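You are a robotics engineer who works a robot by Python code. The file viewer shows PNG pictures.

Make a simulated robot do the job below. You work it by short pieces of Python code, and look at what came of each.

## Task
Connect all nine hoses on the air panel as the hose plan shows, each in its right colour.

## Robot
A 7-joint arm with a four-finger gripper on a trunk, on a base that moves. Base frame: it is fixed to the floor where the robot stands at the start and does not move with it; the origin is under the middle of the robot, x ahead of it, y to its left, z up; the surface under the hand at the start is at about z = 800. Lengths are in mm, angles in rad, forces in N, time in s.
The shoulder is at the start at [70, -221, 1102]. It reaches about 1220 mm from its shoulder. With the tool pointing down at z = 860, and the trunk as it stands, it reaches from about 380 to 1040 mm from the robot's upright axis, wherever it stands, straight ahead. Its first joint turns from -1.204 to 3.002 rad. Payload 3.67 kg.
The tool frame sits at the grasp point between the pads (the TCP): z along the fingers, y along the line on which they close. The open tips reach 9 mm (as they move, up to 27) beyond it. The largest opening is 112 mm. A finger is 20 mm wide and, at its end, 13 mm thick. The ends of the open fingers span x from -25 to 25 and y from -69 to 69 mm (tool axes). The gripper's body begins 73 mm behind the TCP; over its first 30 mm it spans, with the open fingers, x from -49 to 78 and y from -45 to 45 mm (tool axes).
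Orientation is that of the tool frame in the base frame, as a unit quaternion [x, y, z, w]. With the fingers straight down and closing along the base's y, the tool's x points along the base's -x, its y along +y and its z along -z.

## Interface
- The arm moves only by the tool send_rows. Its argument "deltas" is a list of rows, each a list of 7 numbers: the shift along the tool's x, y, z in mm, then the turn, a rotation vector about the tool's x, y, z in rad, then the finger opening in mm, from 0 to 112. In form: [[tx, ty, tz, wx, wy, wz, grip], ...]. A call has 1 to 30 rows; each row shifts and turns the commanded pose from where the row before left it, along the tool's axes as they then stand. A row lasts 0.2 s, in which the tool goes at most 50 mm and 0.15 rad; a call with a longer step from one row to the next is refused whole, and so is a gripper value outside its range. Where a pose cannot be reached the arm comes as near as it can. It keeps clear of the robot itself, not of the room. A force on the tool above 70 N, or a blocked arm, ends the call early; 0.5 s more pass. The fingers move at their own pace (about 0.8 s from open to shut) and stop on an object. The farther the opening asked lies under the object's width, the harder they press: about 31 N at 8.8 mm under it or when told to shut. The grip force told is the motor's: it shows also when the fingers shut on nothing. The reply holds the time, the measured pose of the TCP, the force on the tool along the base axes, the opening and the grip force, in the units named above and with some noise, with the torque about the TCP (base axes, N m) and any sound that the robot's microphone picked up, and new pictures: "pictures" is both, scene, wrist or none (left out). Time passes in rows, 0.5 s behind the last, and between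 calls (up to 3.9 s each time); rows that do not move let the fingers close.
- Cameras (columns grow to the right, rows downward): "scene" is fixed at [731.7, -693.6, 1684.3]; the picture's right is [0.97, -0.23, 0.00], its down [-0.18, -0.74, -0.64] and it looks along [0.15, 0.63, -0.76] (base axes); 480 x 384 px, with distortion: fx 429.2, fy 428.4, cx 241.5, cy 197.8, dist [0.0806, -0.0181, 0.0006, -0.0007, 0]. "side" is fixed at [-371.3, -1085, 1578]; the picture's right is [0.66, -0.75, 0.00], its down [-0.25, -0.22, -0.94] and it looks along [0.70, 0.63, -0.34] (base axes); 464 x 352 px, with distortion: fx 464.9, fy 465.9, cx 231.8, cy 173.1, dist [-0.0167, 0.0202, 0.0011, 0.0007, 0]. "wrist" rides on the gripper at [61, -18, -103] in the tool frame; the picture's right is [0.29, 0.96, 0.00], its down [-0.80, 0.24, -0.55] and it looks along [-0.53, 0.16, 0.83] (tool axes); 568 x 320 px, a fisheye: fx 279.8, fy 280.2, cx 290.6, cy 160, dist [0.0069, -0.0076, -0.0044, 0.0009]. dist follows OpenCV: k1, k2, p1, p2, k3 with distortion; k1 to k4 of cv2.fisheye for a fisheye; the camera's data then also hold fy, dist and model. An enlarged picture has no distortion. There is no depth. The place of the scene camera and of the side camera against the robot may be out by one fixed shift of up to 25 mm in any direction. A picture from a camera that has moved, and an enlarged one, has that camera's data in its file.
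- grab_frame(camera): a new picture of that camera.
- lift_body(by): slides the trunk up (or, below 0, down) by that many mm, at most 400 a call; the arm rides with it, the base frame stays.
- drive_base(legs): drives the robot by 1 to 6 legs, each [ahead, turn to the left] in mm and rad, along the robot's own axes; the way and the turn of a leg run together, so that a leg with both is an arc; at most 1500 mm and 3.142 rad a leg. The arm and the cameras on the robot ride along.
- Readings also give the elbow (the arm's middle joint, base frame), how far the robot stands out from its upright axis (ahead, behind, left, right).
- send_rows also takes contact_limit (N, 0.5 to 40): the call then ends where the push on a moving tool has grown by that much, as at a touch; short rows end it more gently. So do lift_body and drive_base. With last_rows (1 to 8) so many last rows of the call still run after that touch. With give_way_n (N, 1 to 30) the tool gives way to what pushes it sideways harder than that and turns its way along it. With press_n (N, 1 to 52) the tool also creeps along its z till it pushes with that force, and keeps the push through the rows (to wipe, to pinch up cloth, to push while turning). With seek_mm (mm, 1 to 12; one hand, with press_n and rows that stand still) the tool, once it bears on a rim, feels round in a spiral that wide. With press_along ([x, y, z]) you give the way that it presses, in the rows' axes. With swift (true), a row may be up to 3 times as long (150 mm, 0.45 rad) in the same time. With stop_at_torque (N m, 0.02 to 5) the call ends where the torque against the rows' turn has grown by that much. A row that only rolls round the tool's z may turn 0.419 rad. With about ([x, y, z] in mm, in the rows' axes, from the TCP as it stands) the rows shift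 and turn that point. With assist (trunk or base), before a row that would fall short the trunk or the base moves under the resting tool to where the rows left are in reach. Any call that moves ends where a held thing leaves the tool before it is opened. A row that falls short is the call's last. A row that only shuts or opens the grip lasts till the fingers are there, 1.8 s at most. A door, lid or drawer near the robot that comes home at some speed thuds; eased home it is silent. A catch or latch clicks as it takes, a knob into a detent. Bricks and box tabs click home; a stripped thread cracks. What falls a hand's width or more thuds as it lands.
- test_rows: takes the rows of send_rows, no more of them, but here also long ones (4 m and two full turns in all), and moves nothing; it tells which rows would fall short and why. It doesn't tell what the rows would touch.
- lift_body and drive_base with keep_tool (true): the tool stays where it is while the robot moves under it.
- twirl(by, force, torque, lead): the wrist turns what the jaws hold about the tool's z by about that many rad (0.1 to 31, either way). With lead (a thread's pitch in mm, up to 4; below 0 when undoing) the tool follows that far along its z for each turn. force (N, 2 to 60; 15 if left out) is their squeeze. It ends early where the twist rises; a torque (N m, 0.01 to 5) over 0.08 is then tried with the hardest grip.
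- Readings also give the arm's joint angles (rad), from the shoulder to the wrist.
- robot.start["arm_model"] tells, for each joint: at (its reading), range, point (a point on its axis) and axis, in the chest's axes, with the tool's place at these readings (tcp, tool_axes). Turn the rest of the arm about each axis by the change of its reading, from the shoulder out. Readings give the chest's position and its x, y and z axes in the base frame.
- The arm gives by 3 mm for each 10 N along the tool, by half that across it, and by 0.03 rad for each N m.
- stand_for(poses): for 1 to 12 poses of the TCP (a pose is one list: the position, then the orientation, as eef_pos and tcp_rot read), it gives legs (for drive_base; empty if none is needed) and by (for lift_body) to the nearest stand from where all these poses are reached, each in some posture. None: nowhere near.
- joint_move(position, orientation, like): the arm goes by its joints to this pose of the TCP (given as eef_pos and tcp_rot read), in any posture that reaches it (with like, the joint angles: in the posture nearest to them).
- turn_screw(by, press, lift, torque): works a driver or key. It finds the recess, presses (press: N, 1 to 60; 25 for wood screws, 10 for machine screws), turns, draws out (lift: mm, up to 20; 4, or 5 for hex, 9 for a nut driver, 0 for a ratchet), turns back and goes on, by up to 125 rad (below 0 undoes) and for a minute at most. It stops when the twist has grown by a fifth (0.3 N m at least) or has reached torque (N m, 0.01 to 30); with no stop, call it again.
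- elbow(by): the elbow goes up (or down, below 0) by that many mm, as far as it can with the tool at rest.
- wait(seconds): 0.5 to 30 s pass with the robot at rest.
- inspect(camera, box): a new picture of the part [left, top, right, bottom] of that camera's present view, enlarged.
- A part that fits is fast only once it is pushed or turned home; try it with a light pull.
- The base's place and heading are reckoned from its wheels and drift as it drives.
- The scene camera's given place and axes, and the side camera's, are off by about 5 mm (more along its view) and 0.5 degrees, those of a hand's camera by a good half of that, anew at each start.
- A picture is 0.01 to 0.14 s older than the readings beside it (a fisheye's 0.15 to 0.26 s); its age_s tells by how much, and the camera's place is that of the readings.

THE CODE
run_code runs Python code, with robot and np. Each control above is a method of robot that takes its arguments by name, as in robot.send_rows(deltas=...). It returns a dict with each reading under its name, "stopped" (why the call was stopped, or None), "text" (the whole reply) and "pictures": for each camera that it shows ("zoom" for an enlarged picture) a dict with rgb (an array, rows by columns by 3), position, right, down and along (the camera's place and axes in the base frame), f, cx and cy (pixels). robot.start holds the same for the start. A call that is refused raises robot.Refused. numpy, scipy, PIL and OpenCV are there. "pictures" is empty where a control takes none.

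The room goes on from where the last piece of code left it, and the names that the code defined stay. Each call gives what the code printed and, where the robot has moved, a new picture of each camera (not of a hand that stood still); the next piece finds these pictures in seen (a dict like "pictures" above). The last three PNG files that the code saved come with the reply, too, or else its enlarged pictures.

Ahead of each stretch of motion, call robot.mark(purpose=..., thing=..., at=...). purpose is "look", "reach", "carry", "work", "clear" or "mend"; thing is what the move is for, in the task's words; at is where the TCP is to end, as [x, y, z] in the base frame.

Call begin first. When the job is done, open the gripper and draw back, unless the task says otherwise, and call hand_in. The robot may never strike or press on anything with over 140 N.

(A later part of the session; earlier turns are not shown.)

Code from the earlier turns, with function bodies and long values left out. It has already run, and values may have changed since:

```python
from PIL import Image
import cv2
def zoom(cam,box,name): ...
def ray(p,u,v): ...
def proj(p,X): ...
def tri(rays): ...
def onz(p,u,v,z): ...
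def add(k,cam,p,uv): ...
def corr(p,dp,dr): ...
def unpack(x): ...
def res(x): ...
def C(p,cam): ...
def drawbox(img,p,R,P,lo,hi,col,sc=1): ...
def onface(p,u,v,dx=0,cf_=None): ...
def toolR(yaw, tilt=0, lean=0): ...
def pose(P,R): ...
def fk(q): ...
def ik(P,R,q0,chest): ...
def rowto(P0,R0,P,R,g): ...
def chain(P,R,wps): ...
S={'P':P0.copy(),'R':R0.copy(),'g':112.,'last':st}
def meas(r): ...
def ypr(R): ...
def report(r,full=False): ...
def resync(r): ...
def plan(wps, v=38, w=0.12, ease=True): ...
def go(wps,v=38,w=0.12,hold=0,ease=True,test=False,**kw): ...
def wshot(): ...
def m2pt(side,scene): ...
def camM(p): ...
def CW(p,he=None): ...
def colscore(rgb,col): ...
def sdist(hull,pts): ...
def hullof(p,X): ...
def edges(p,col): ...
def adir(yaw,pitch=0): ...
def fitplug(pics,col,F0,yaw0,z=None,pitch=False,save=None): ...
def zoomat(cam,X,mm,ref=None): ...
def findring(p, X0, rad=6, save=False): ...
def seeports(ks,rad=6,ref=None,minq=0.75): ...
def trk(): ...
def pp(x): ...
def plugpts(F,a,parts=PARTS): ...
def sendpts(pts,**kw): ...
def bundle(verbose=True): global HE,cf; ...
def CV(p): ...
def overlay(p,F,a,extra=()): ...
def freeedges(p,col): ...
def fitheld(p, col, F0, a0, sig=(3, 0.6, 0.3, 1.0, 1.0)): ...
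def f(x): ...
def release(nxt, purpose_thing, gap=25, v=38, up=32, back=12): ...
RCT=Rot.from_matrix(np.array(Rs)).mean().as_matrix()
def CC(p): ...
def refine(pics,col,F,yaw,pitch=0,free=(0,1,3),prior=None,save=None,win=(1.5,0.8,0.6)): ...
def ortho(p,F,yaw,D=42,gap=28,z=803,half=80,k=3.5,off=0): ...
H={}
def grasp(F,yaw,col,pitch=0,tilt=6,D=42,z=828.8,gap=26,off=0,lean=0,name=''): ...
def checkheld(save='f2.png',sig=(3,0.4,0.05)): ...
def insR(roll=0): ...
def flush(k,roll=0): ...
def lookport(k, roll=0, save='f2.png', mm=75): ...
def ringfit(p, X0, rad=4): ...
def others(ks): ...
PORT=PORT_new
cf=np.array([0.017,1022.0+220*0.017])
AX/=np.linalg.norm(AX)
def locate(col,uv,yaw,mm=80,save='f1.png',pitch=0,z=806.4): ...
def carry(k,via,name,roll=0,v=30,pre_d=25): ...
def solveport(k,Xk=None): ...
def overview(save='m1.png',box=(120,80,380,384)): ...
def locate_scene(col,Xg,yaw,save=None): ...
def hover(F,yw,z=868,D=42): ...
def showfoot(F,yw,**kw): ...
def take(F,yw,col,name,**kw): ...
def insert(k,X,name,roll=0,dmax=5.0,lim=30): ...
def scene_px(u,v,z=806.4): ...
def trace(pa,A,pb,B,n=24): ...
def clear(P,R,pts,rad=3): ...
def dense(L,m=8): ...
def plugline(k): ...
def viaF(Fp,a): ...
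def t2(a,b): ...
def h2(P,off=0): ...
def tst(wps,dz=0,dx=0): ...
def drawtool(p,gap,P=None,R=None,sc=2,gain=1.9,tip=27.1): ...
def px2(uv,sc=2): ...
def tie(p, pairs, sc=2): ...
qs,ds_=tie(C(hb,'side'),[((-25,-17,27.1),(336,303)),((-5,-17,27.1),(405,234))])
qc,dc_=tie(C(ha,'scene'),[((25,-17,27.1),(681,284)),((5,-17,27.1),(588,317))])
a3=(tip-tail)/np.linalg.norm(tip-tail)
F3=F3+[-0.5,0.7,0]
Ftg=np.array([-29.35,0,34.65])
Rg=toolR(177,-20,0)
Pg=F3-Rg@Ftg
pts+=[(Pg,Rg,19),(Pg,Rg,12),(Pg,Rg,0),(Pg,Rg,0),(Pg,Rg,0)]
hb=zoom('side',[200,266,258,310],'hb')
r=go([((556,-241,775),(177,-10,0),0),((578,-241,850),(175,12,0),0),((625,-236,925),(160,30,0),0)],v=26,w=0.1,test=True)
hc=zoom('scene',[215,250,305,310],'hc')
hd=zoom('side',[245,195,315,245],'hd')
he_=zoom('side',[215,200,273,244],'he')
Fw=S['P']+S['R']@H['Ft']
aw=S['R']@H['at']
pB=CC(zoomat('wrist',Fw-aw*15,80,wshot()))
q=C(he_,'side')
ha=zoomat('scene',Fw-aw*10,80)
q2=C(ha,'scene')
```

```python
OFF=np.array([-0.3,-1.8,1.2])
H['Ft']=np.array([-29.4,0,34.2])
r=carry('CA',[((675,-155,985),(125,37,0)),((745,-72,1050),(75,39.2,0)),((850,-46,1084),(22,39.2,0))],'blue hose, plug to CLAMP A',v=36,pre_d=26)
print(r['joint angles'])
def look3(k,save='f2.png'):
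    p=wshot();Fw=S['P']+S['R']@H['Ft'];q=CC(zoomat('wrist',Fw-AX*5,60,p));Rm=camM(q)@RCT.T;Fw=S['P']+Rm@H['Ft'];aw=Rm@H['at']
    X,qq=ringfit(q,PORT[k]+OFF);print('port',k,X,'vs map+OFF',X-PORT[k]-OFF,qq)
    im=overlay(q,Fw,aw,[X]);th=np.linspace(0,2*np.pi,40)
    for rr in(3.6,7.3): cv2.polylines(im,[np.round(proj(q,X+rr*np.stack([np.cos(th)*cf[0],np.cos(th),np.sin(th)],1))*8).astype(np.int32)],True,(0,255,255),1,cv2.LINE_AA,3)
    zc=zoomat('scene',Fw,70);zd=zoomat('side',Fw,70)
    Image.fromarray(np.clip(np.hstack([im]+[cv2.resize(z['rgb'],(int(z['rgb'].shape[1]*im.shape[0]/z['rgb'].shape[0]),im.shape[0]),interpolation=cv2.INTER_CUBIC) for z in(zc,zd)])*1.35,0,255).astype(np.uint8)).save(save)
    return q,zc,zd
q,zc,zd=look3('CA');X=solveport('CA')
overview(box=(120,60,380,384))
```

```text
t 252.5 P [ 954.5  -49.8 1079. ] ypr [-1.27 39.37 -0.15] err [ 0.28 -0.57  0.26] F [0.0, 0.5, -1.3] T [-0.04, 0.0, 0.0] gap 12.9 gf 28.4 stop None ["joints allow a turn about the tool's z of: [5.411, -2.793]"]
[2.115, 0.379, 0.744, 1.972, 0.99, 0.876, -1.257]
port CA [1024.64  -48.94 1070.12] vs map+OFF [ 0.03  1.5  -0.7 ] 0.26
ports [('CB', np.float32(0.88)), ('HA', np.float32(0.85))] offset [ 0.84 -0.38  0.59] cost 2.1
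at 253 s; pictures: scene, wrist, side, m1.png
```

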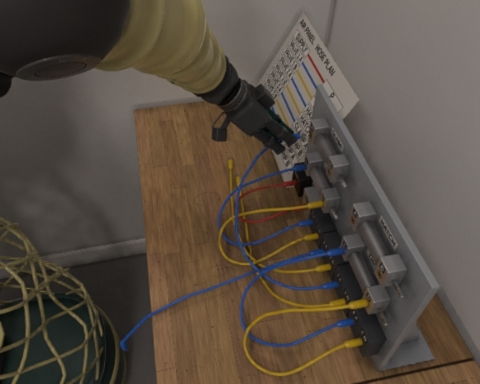

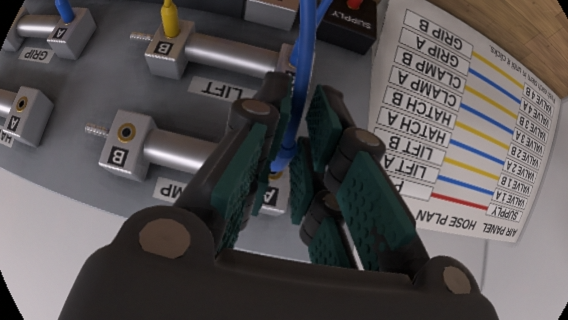

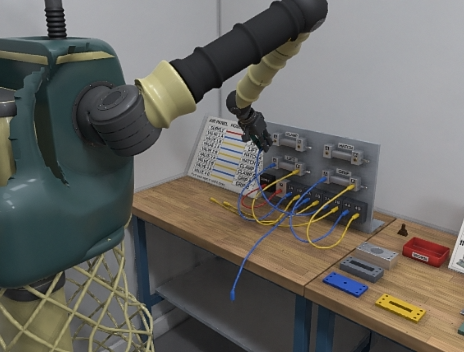

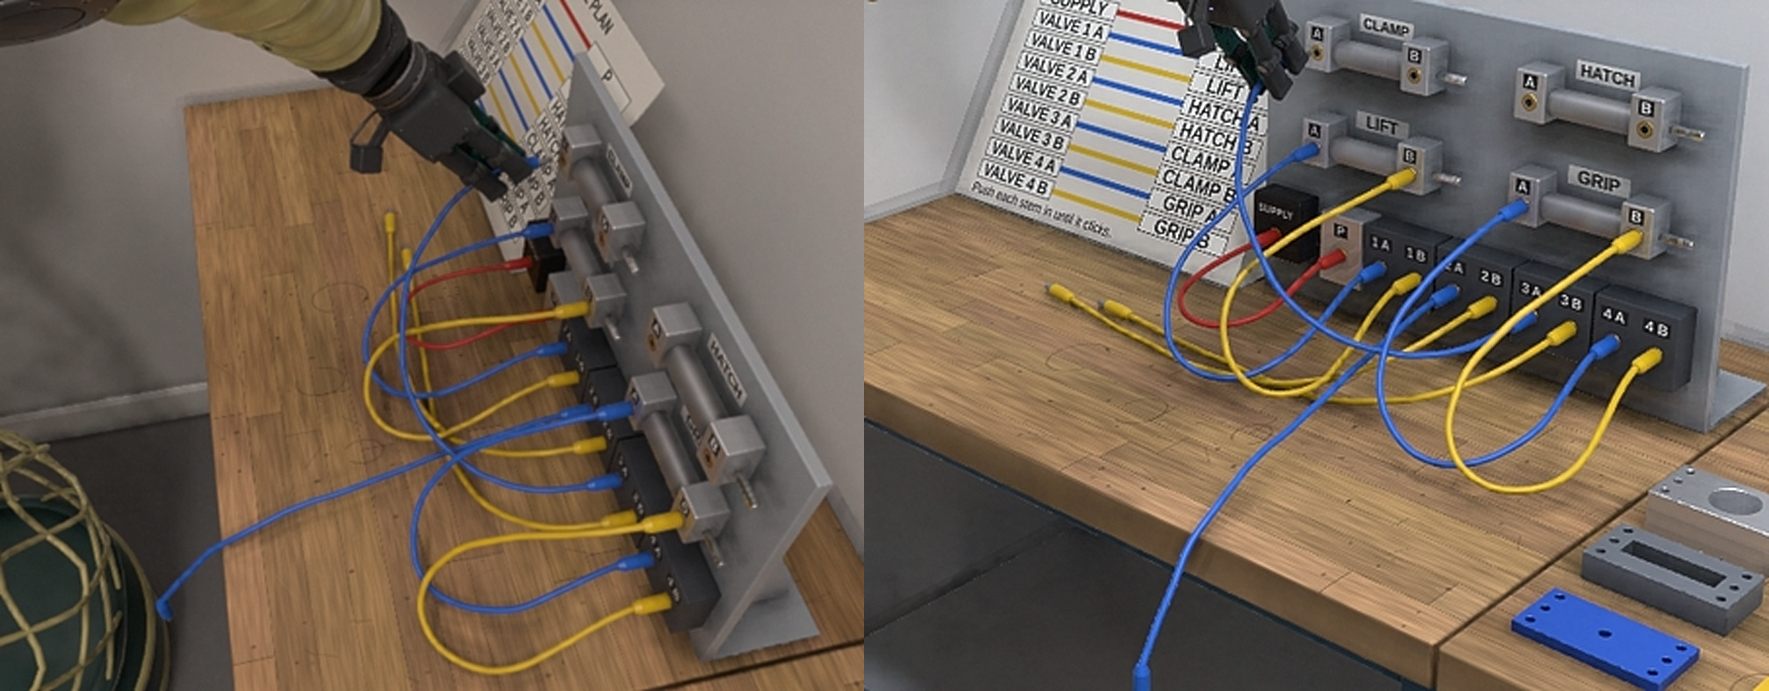

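View /workdir/runs/start0/f2.png

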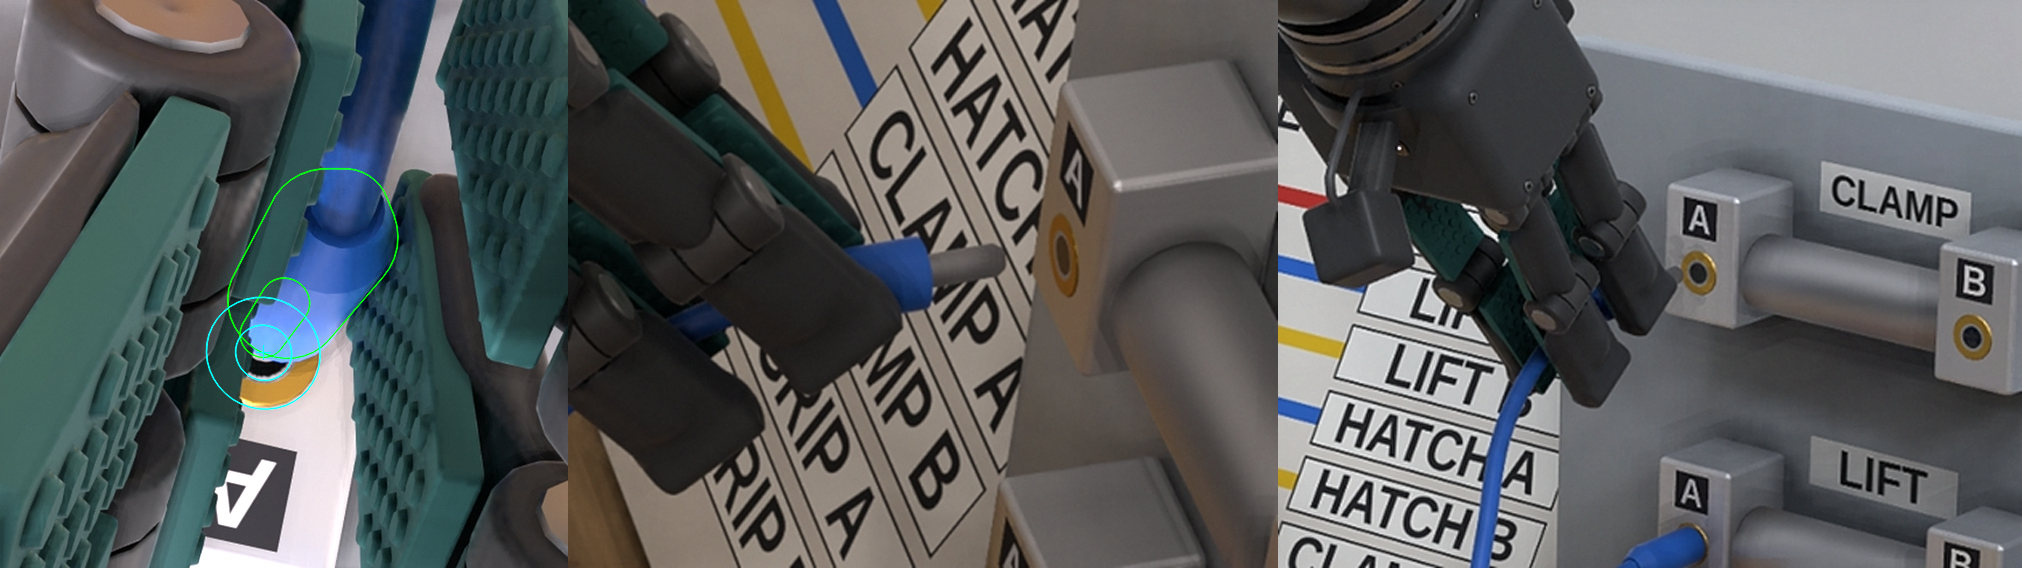

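```python
Xp=X.copy()
def scenecheck(zc,k,Xp,port_uv,stem,sc):
    q2=C(zc,'scene');o,v=ray(q2,*px2(port_uv,sc));d=Xp-(o+v*((Xp-o)@v));q2['position']=q2['position']+d;print('shift',d)
    Fw=S['P']+S['R']@H['Ft'];out=[]
    for uv in stem:
        o,v=ray(q2,*px2(uv,sc));t=(Fw[1]-o[1])/v[1];out.append(o+t*v)
    print('pts',np.array(out),'planned F',Fw);return q2
q2=scenecheck(zc,'CA',Xp,(496,255),[(435,259),(362,272)],568/zc['rgb'].shape[0])
Fw=S['P']+S['R']@H['Ft']
F_,y_,p_=refine([q2],'b',Fw,-1,0,free=(0,2),win=(2,1,.6))
F_,y_,p_=refine([q],'b',Fw,-1,0,free=(1,2),win=(2,1,.6))
im=cv2.resize(np.clip(q2['rgb']*1.7,0,255).astype(np.uint8),None,fx=3,fy=3,interpolation=cv2.INTER_CUBIC)
for pt,col in((0,(0,255,0)),):
    for X_ in(plugpts(Fw,adir(-1,pt)),plugpts(Fw,adir(-1,pt),((0,2.75),(15,2.75)))): cv2.polylines(im,[np.round(((hullof(q2,X_)+.5)*3-.5)*8).astype(np.int32)],True,col,1,cv2.LINE_AA,3)
Image.fromarray(im[300:800,300:1200]).save('m2.png')
```

```text
shift [ 1.   -1.13 -0.69]
pts [[1013.83  -50.   1072.52]
 [1000.42  -50.   1072.23]] planned F [ 998.62  -50.   1070.82]
refined [ 998.74  -50.   1072.08   -1.      0.  ] res 0.149 [64]
refined [ 998.62  -50.17 1071.5    -1.      0.  ] res 0.165 [65]
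at 253 s; pictures: m2.png
```

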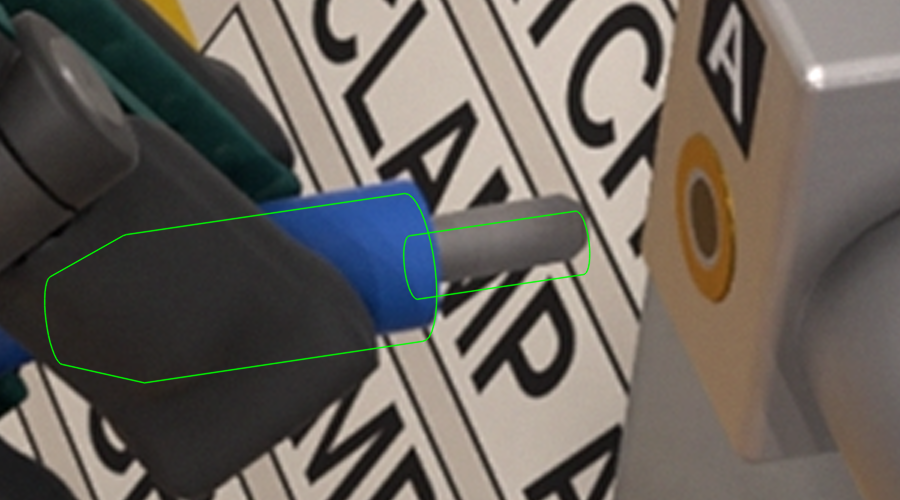

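```python
H['Ft']=S['R'].T@(np.array([998.7,-50,1071.7])-S['P']);H['Ft'][1]=0;H['rel']=38.3;print(H['Ft'])
r=insert('CA',np.array([1025.4,-49.0,1070.2]),'blue hose, push stem into CLAMP A',dmax=5)
overview(box=(80,60,380,384))
```

```text
[-30.02   0.    33.57]
t 255.9 P [ 981.8  -48.  1077.9] ypr [-1.09 38.54  0.02] err [ 4.06  0.17 -0.04] F [9.2, 1.1, -1.2] T [0.01, -0.02, 0.06] gap 12.9 gf 28.3 stop None ['mean force: [8.29, 1.14, -1.85]', "joints allow a turn about the tool's z of: [5.411, -2.793]", 'heard: snap']
at 256 s; pictures: scene, wrist, side, f2.png, m1.png
```

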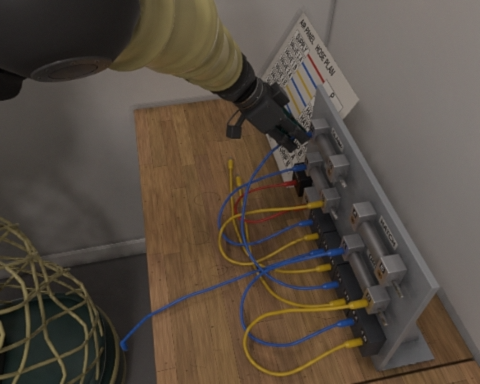

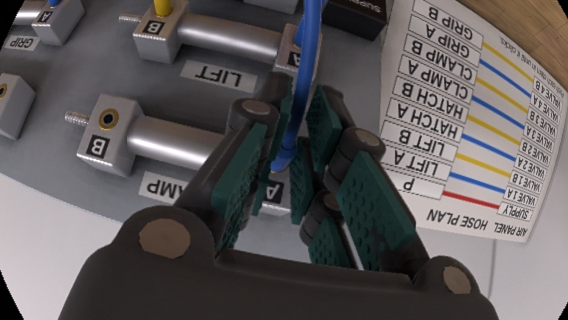

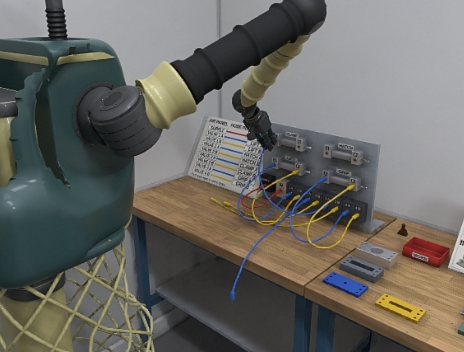

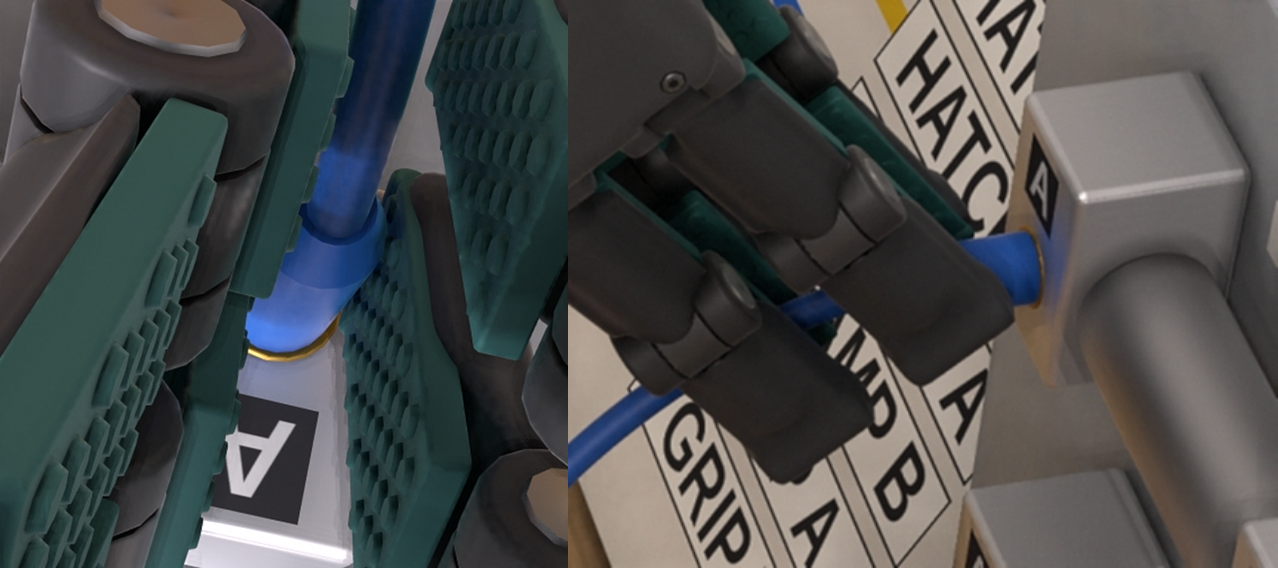

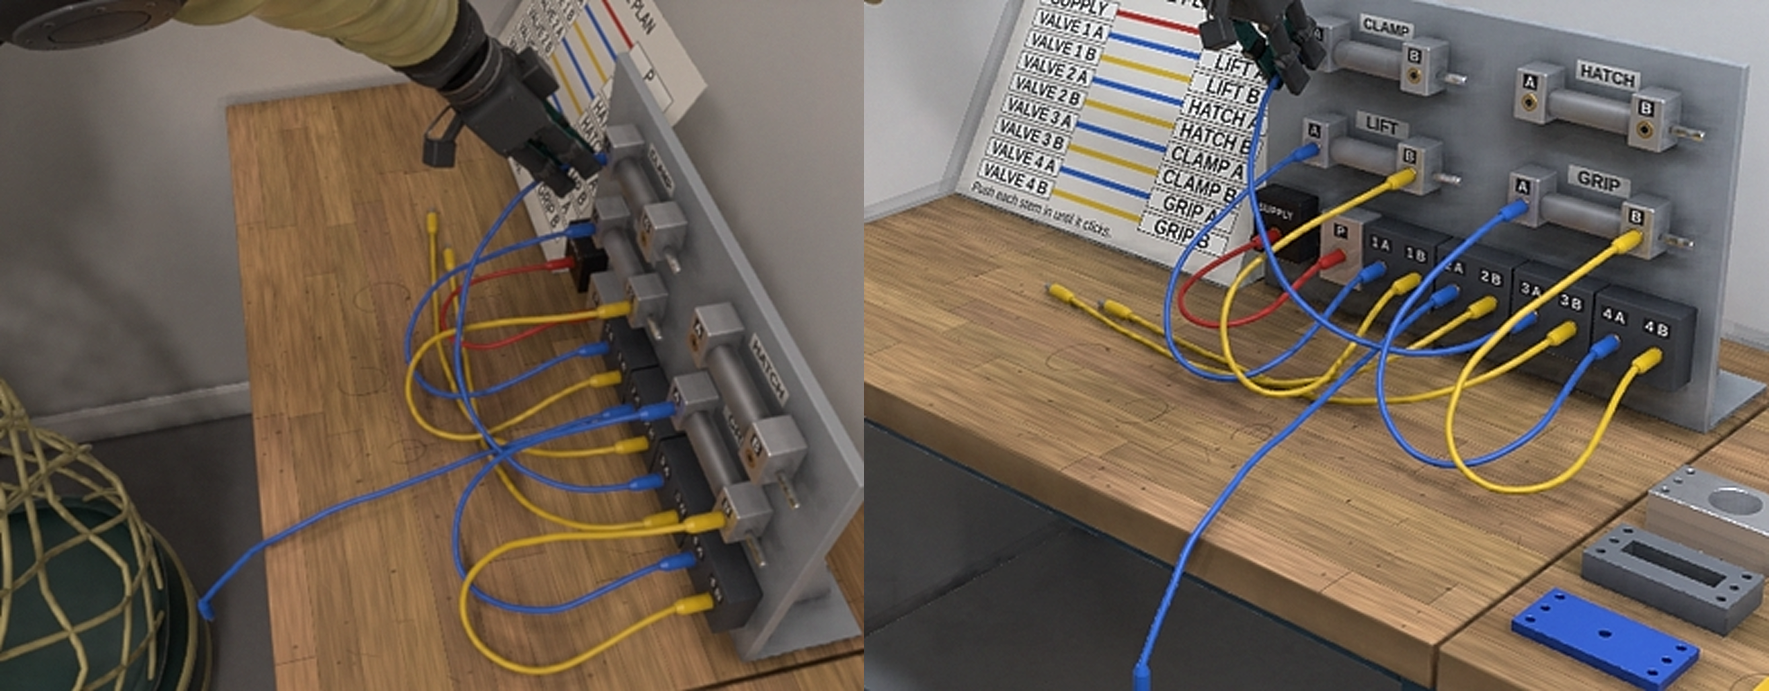

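```python
hb=zoom('side',[205,266,263,310],'hb');ha=zoom('scene',[92,312,162,368],'ha')
Image.fromarray(np.clip(cv2.resize(ha['rgb'],None,fx=2,fy=2,interpolation=cv2.INTER_CUBIC)*1.9,0,255).astype(np.uint8)).save('m3.png')
Image.fromarray(np.clip(cv2.resize(hb['rgb'],None,fx=2,fy=2,interpolation=cv2.INTER_CUBIC)*1.9,0,255).astype(np.uint8)).save('m4.png')
Ha=C(ha,'scene');Ha['position']=Ha['position']+dc_;Hb=C(hb,'side');Hb['position']=Hb['position']+ds_
print(fitplug([Ha,Hb],'b',np.array([571,-243,687.]),-90,pitch=True) if False else '')
```

```text
at 256 s; pictures: ha.png, m3.png, m4.png
```

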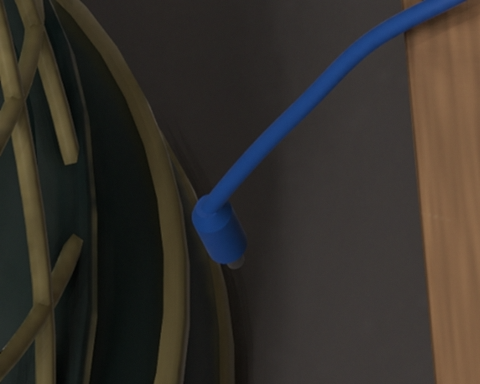

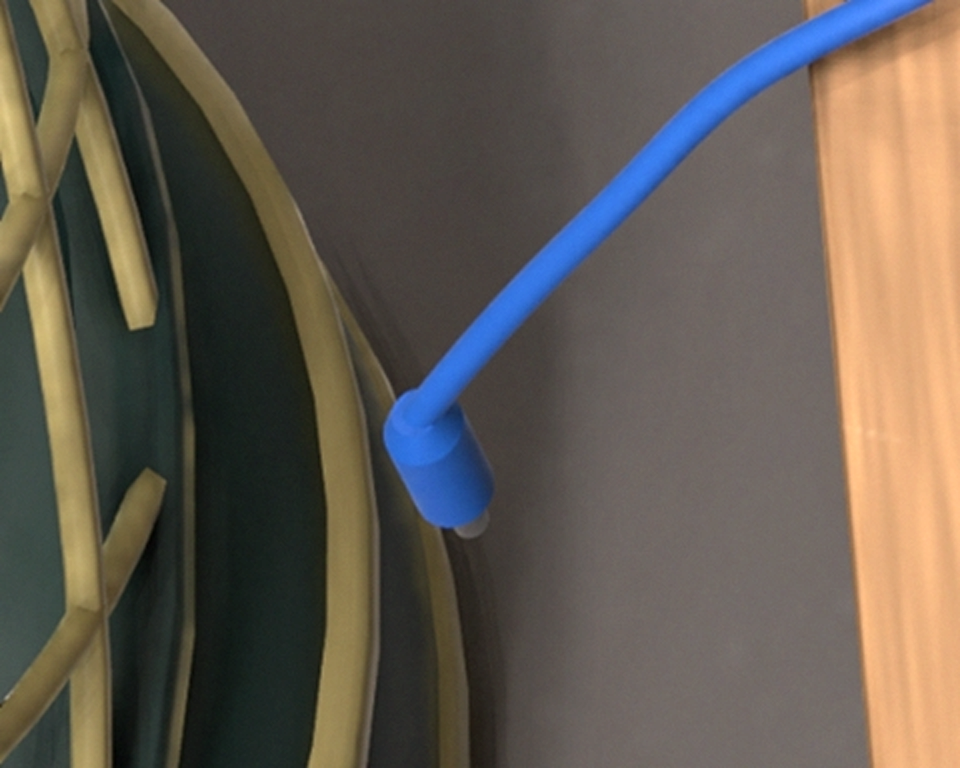

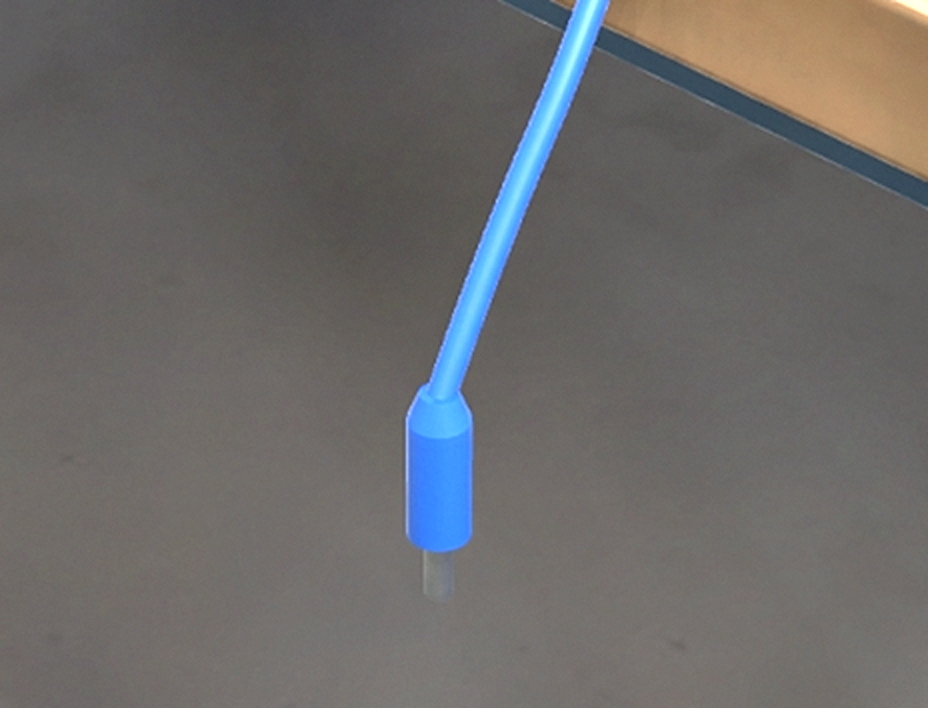

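```python
tail,e=t2((422,410),(440,392));tip,e2=t2((471,522),(439,592));print(tail,e,tip,e2)
a3=(tip-tail)/np.linalg.norm(tip-tail);print(a3);F3=tail+a3*32+[-0.5,0.7,0]
TL=-40;th=np.radians(90+TL);Ftg=np.array([-18-14*np.cos(th),0,25.8+14*np.sin(th)]);Rg=toolR(177,TL,0);Pg=F3-Rg@Ftg;Ph=Pg-Rg[:,2]*36;print(Pg,Ph)
P=S['P'].copy();a=ypr(S['R'])
wp=[(P+[-22,0,42],a,26),((830,-90,1110),(45,25,0),30),((690,-205,965),(120,6,0),32),((600,-240,865),(165,-2,0),32),((552,-242,795),(176,-20,0),32),(Ph,(177,TL,0),32)]
g0=S['g'];S['g']=26
rows,pts=plan(wp,v=42,w=0.135);S['g']=g0
print(len(rows),[round(np.linalg.norm(P-R[:,2]*221-[229,-221,1320])) for P,R,g in pts])
print(robot.test_rows(deltas=rows[:29]+chain(pts[min(28,len(pts)-1)][0],pts[min(28,len(pts)-1)][1],[(Pg,Rg,32)]))['text'])
```

```text
[ 558.62 -246.76  722.78] [0.12 0.12] [ 557.38 -247.57  677.56] [0.14 0.14]
[-0.03 -0.02 -1.  ]
[ 554.45 -246.49  736.13] [ 531.34 -245.28  763.7 ]
37 [634, 620, 605, 588, 573, 561, 552, 546, 542, 539, 535, 533, 531, 529, 526, 524, 521, 517, 513, 507, 501, 494, 485, 477, 470, 462, 454, 446, 437, 428, 416, 406, 403, 404, 409, 416, 419]
would fall short: row 14, 15, 16, 17, 18, 19, 20, 21, 22, 23, 24, 25, 26, 27, 28, 29, 30 (row 14: joint 7 at its end (1 is at the shoulder); short by 16.0 mm and 0.105 rad; another posture of the arm reaches the last pose; with assist the robot looks for a place from which the rows are in reach)
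at 256 s; pictures: scene, wrist, side
```

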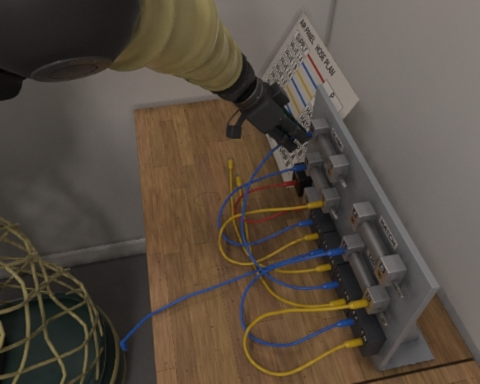

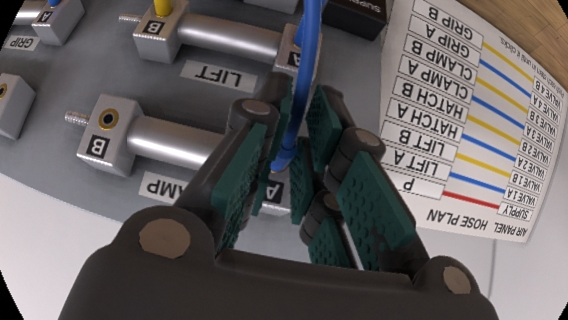

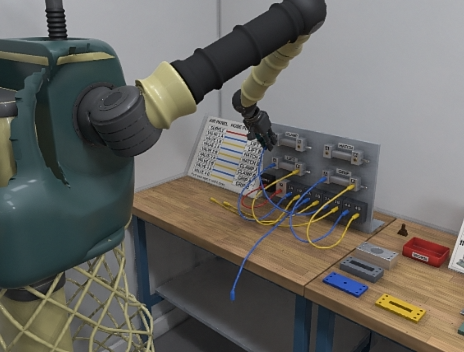

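```python
def testpath(wp,n=28,g=26):
    g0=S['g'];S['g']=g;rows,pts=plan(wp,v=42,w=0.135);S['g']=g0
    idx=np.unique(np.round(np.linspace(0,len(pts)-1,n)).astype(int));sub=[pts[i] for i in idx]
    t=robot.test_rows(deltas=chain(S['P'],S['R'],sub))['text'];return len(rows),t[:260]
end=[((575,-244,835),(174,2,0),32),((548,-245,790),(177,-22,0),32),(Ph,(177,TL,0),32),(Pg,(177,TL,0),32)]
c1=[(P+[-22,0,42],a,26),((840,-70,1110),(25,38,0),30),((735,-120,1040),(85,36,0),30),((635,-225,925),(155,28,0),32)]+end
c2=[(P+[-22,0,42],a,26),((870,-120,1100),(15,8,0),30),((715,-222,955),(112,0,0),32),((615,-238,885),(160,2,0),32)]+end
c3=[(P+[-22,0,42],a,26),((860,-170,1100),(10,10,8),30),((715,-222,955),(112,0,0),32),((615,-238,885),(160,2,0),32)]+end
c4=[(P+[-22,0,42],a,26),((840,-70,1110),(25,38,0),30),((735,-150,1030),(90,30,0),30),((630,-232,905),(155,15,0),32)]+end
for c in(c1,c2,c3,c4): print(testpath(c))
```

```text
(40, 'every row is in reach')
(43, 'would fall short: row 11, 12, 13, 14, 15, 16, 17, 18, 19, 20, 21, 22, 23, 24, 25, 26, 27, 28 (row 11: joint 7 at its end (1 is at the shoulder); short by 12.0 mm and 0.087 rad; another posture of the arm reaches the last pose; with assist the robot looks for a')
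(45, 'would fall short: row 12, 13, 14, 15, 16, 17, 18, 19, 20, 21, 22, 23, 24, 25, 26, 27, 28 (row 12: joint 7 at its end (1 is at the shoulder); short by 25.0 mm and 0.262 rad; another posture of the arm reaches the last pose; with assist the robot looks for a pla')
(39, 'every row is in reach')
at 256 s; pictures: scene, wrist, side
```

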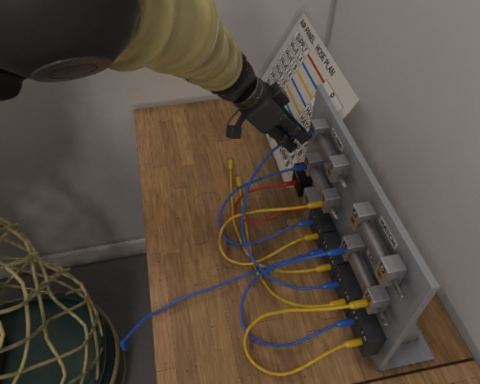

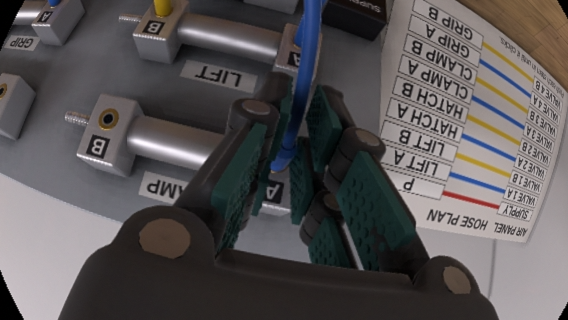

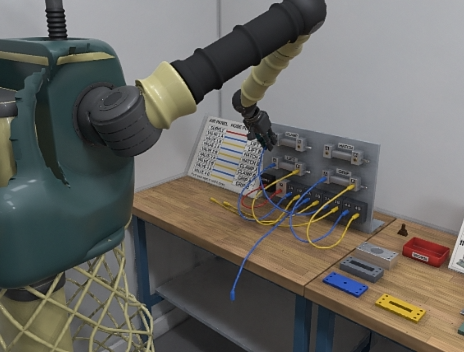

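```python
r=release(c4[1:4],'blue hose at CLAMP A',v=46,gap=26,up=42,back=22)
robot.mark(purpose='mend',thing='hanging plug of blue hose 2A',at=Pg.tolist())
r=go(end[:3],v=32,test=True);print(r['joint angles'])
pB=CC(zoomat('wrist',F3-a3*15,90,wshot()));hb=zoom('side',[200,264,258,308],'hb');ha=zoom('scene',[75,305,150,365],'ha')
Hb=C(hb,'side');Hb['position']=Hb['position']+ds_;Ha=C(ha,'scene');Ha['position']=Ha['position']+dc_
def both(p,gap,sc=2,gain=1.8):
    img=drawtool(p,gap,sc=sc,gain=gain)
    for X_ in(plugpts(F3,a3),plugpts(F3,a3,((0,2.75),(15,2.75)))): cv2.polylines(img,[np.round(((hullof(p,X_)+.5)*sc-.5)*8).astype(np.int32)],True,(0,255,0),1,cv2.LINE_AA,3)
    return img
Image.fromarray(both(Hb,32)).save('n1.png');Image.fromarray(both(Ha,32)).save('n2.png');Image.fromarray(both(pB,32,1.5,1.3)).save('n3.png')
```

```text
t 262.6 P [ 630.  -230.4  904.8] ypr [154.85  15.05   0.06] err [ 0.   1.6 -0.2] F [0.6, 0.3, -0.2] T [0.0, 0.01, 0.01] gap 32.1 gf 0.1 stop None ["joints allow a turn about the tool's z of: [4.014, -1.396]"]
t 265.4 P [ 530.3 -243.   763.8] ypr [177.06 -39.88   0.03] err [-1.04  2.28  0.1 ] F [-1.0, -0.5, -0.4] T [-0.01, 0.0, -0.02] gap 32.1 gf 0.1 stop None ["joints allow a turn about the tool's z of: [6.283, -0.349]"]
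[1.494, -0.274, -0.175, 2.44, 0.094, 1.597, -2.78]
at 265 s; pictures: scene, wrist, side, n1.png, n2.png, n3.png
```

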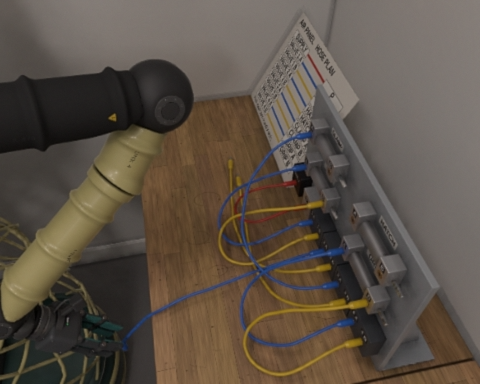

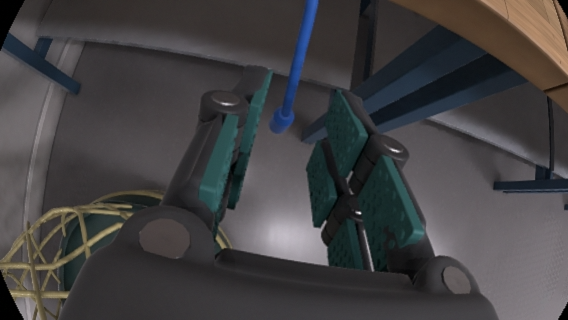

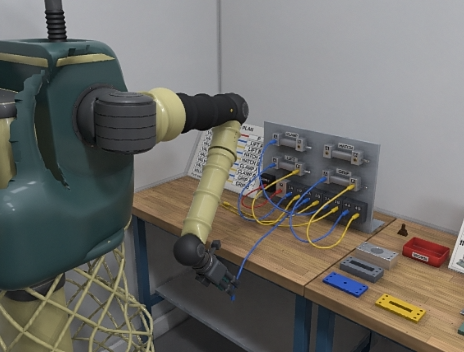

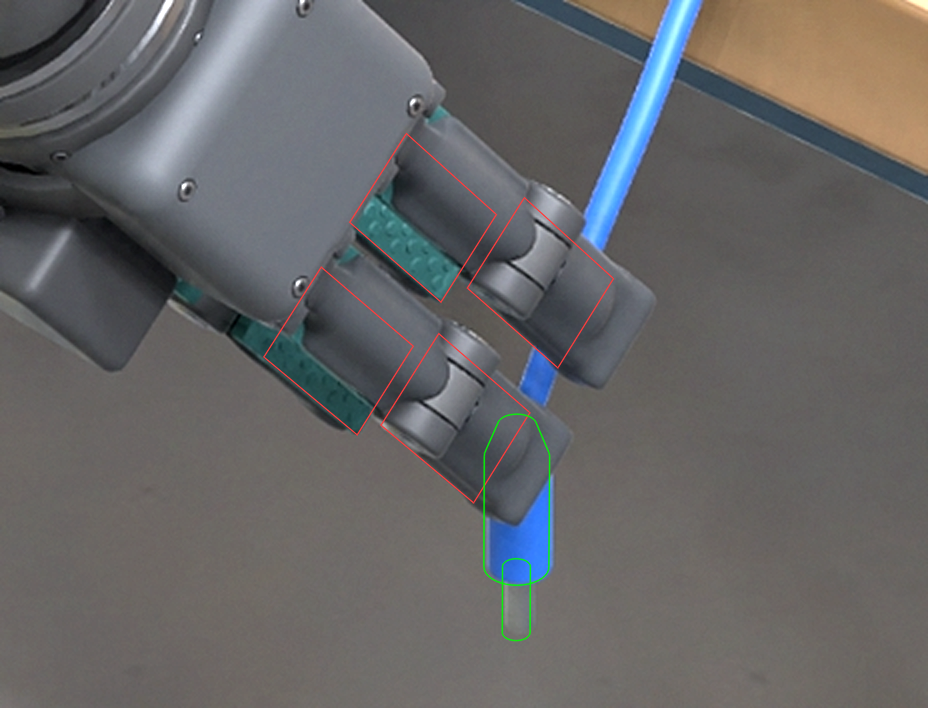

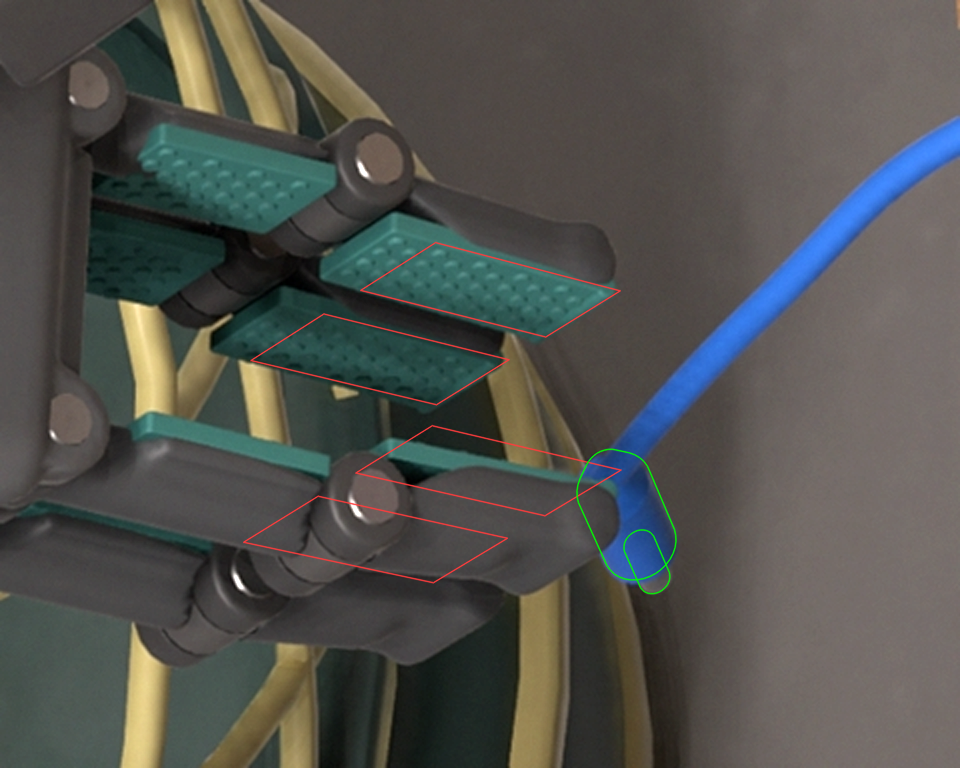

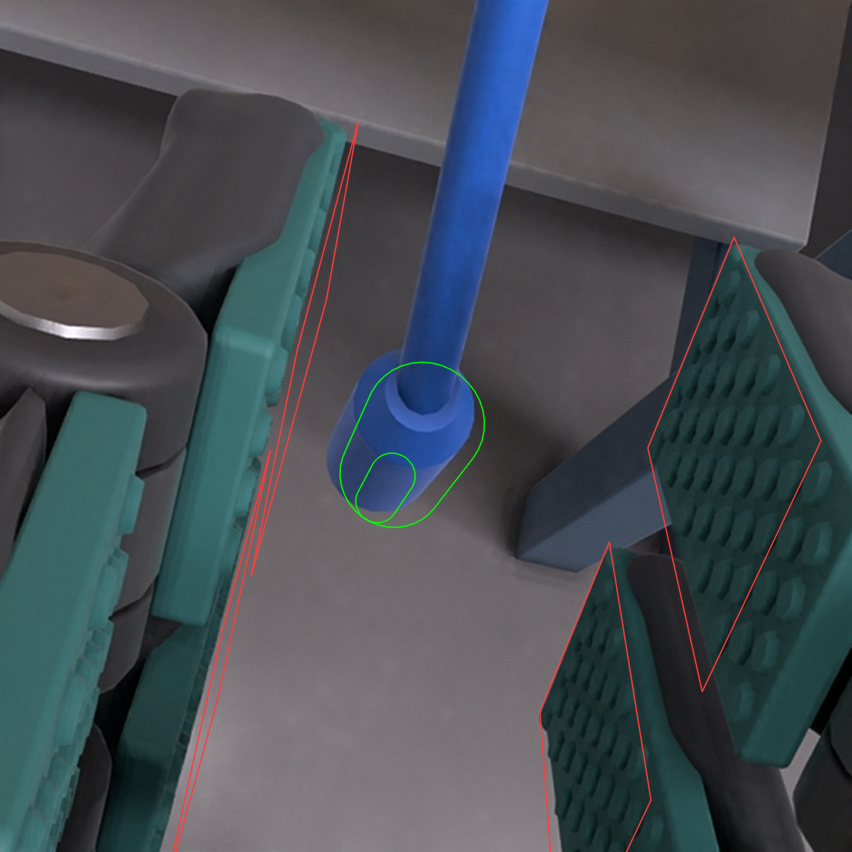

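```python
F3=F3+[1.1,1.4,0.5];Pg=F3-Rg@Ftg
rows,pts=plan([(Pg-Rg[:,2]*14,(177,TL,0),28),(Pg,(177,TL,0),24)],v=12)
pts+=[(Pg,Rg,18),(Pg,Rg,12),(Pg,Rg,0),(Pg,Rg,0),(Pg,Rg,0)]
assert 'every row' in robot.test_rows(deltas=chain(S['P'],S['R'],pts))['text']
r=sendpts(pts)
at=Rg.T@a3;at[1]=0;at/=np.linalg.norm(at)
H.update(Ft=Ftg.copy(),at=at,col='b',rel=np.degrees(np.arctan2(at[2],-at[0])));print(H['rel'])
pB=CC(zoomat('wrist',F3-a3*15,70,wshot()));hb=zoom('side',[200,266,258,310],'hb')
q=C(hb,'side');q['position']=q['position']+ds_;aw=Rg@H['at']
Image.fromarray(np.clip(np.hstack([overlay(pB,F3,aw),cv2.resize(overlay(q,F3,aw),(745,568))])*1.5,0,255).astype(np.uint8)).save('n4.png')
```

```text
t 268.7 P [ 554.8 -243.8  736.5] ypr [176.99 -40.02  -0.12] err [-0.75  1.29 -0.13] F [-0.1, -0.1, 0.0] T [-0.02, 0.01, 0.01] gap 12.7 gf 28.7 stop None ['mean force: [0.05, 0.01, -0.05]', "joints allow a turn about the tool's z of: [6.283, -0.349]"]
48.47919190195887
at 269 s; pictures: scene, wrist, side, hb.png, n4.png
```

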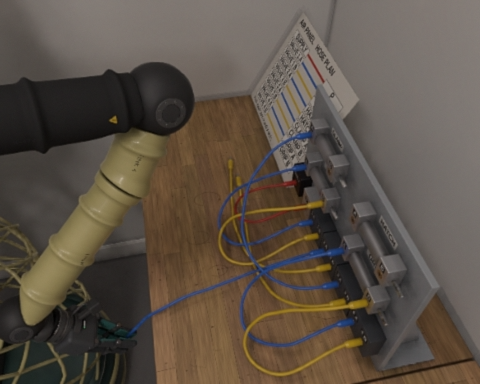

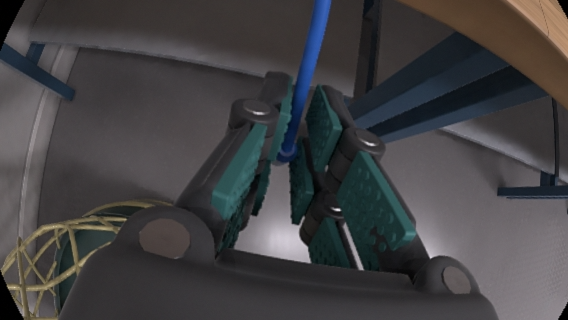

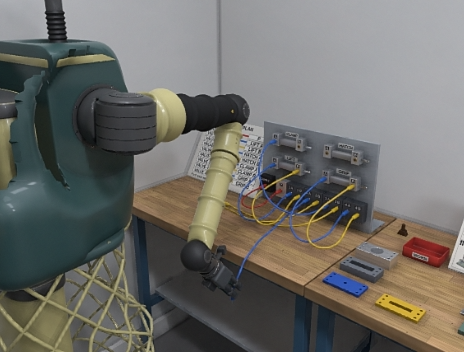

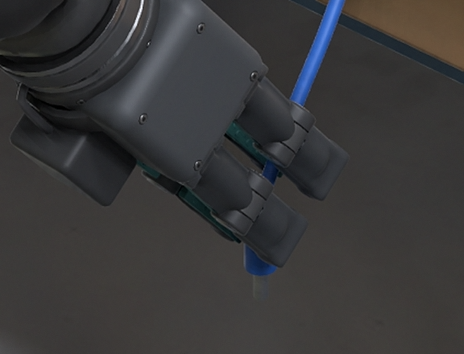

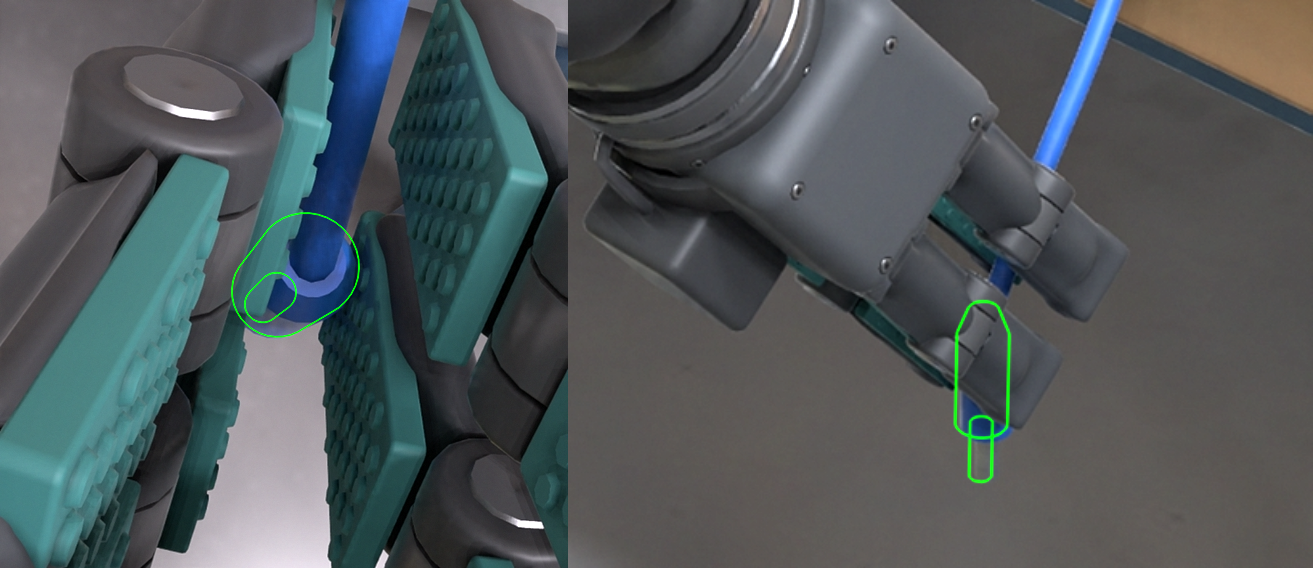

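```python
overview()
```

```text
at 269 s; pictures: m1.png
```

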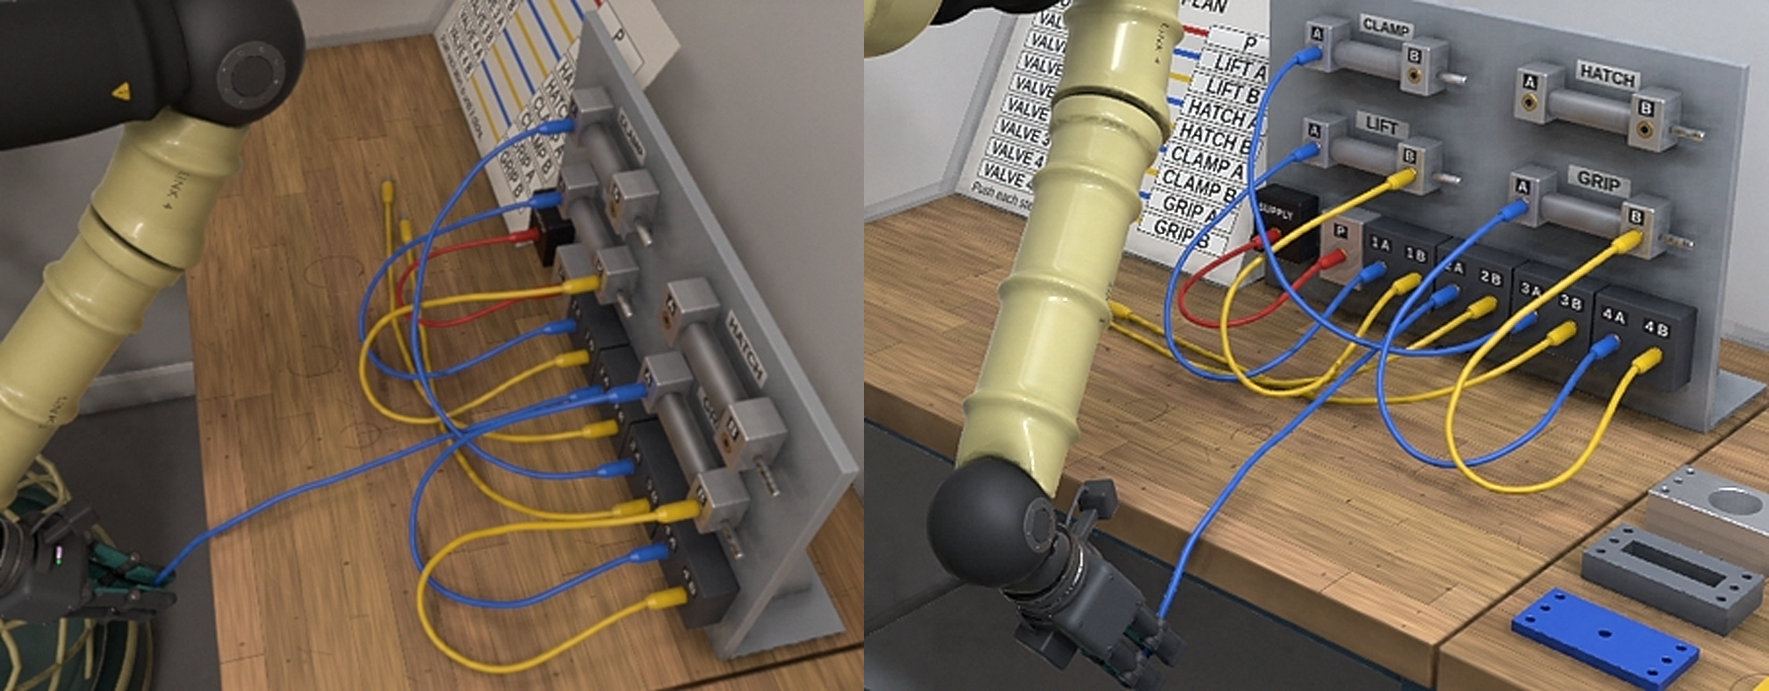

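```python
robot.mark(purpose='carry',thing='blue hose 2A plug to HATCH A',at=[640,-225,945])
wp=[((548,-245,790),(177,-22,0),0),((578,-241,850),(175,12,0),0),((625,-232,925),(160,30,0),0)]
print(testpath(wp+[((675,-185,985),(125,37,0),0),((745,-160,1050),(75,39,0),0),((850,-240,1084),(22,43,0),0),((956,-277,1078),(-1,48.5,0),0)]))
r=go(wp,v=26,w=0.1,test=True)
overview()
```

```text
(33, 'every row is in reach')
t 272.4 P [ 622.5 -230.2  924. ] ypr [159.85  29.91   0.02] err [-2.5  1.8 -1. ] F [-0.8, 0.0, 0.3] T [0.0, 0.05, 0.04] gap 12.7 gf 27.6 stop None ["joints allow a turn about the tool's z of: [3.491, -1.047]"]
at 272 s; pictures: scene, wrist, side, m1.png
```

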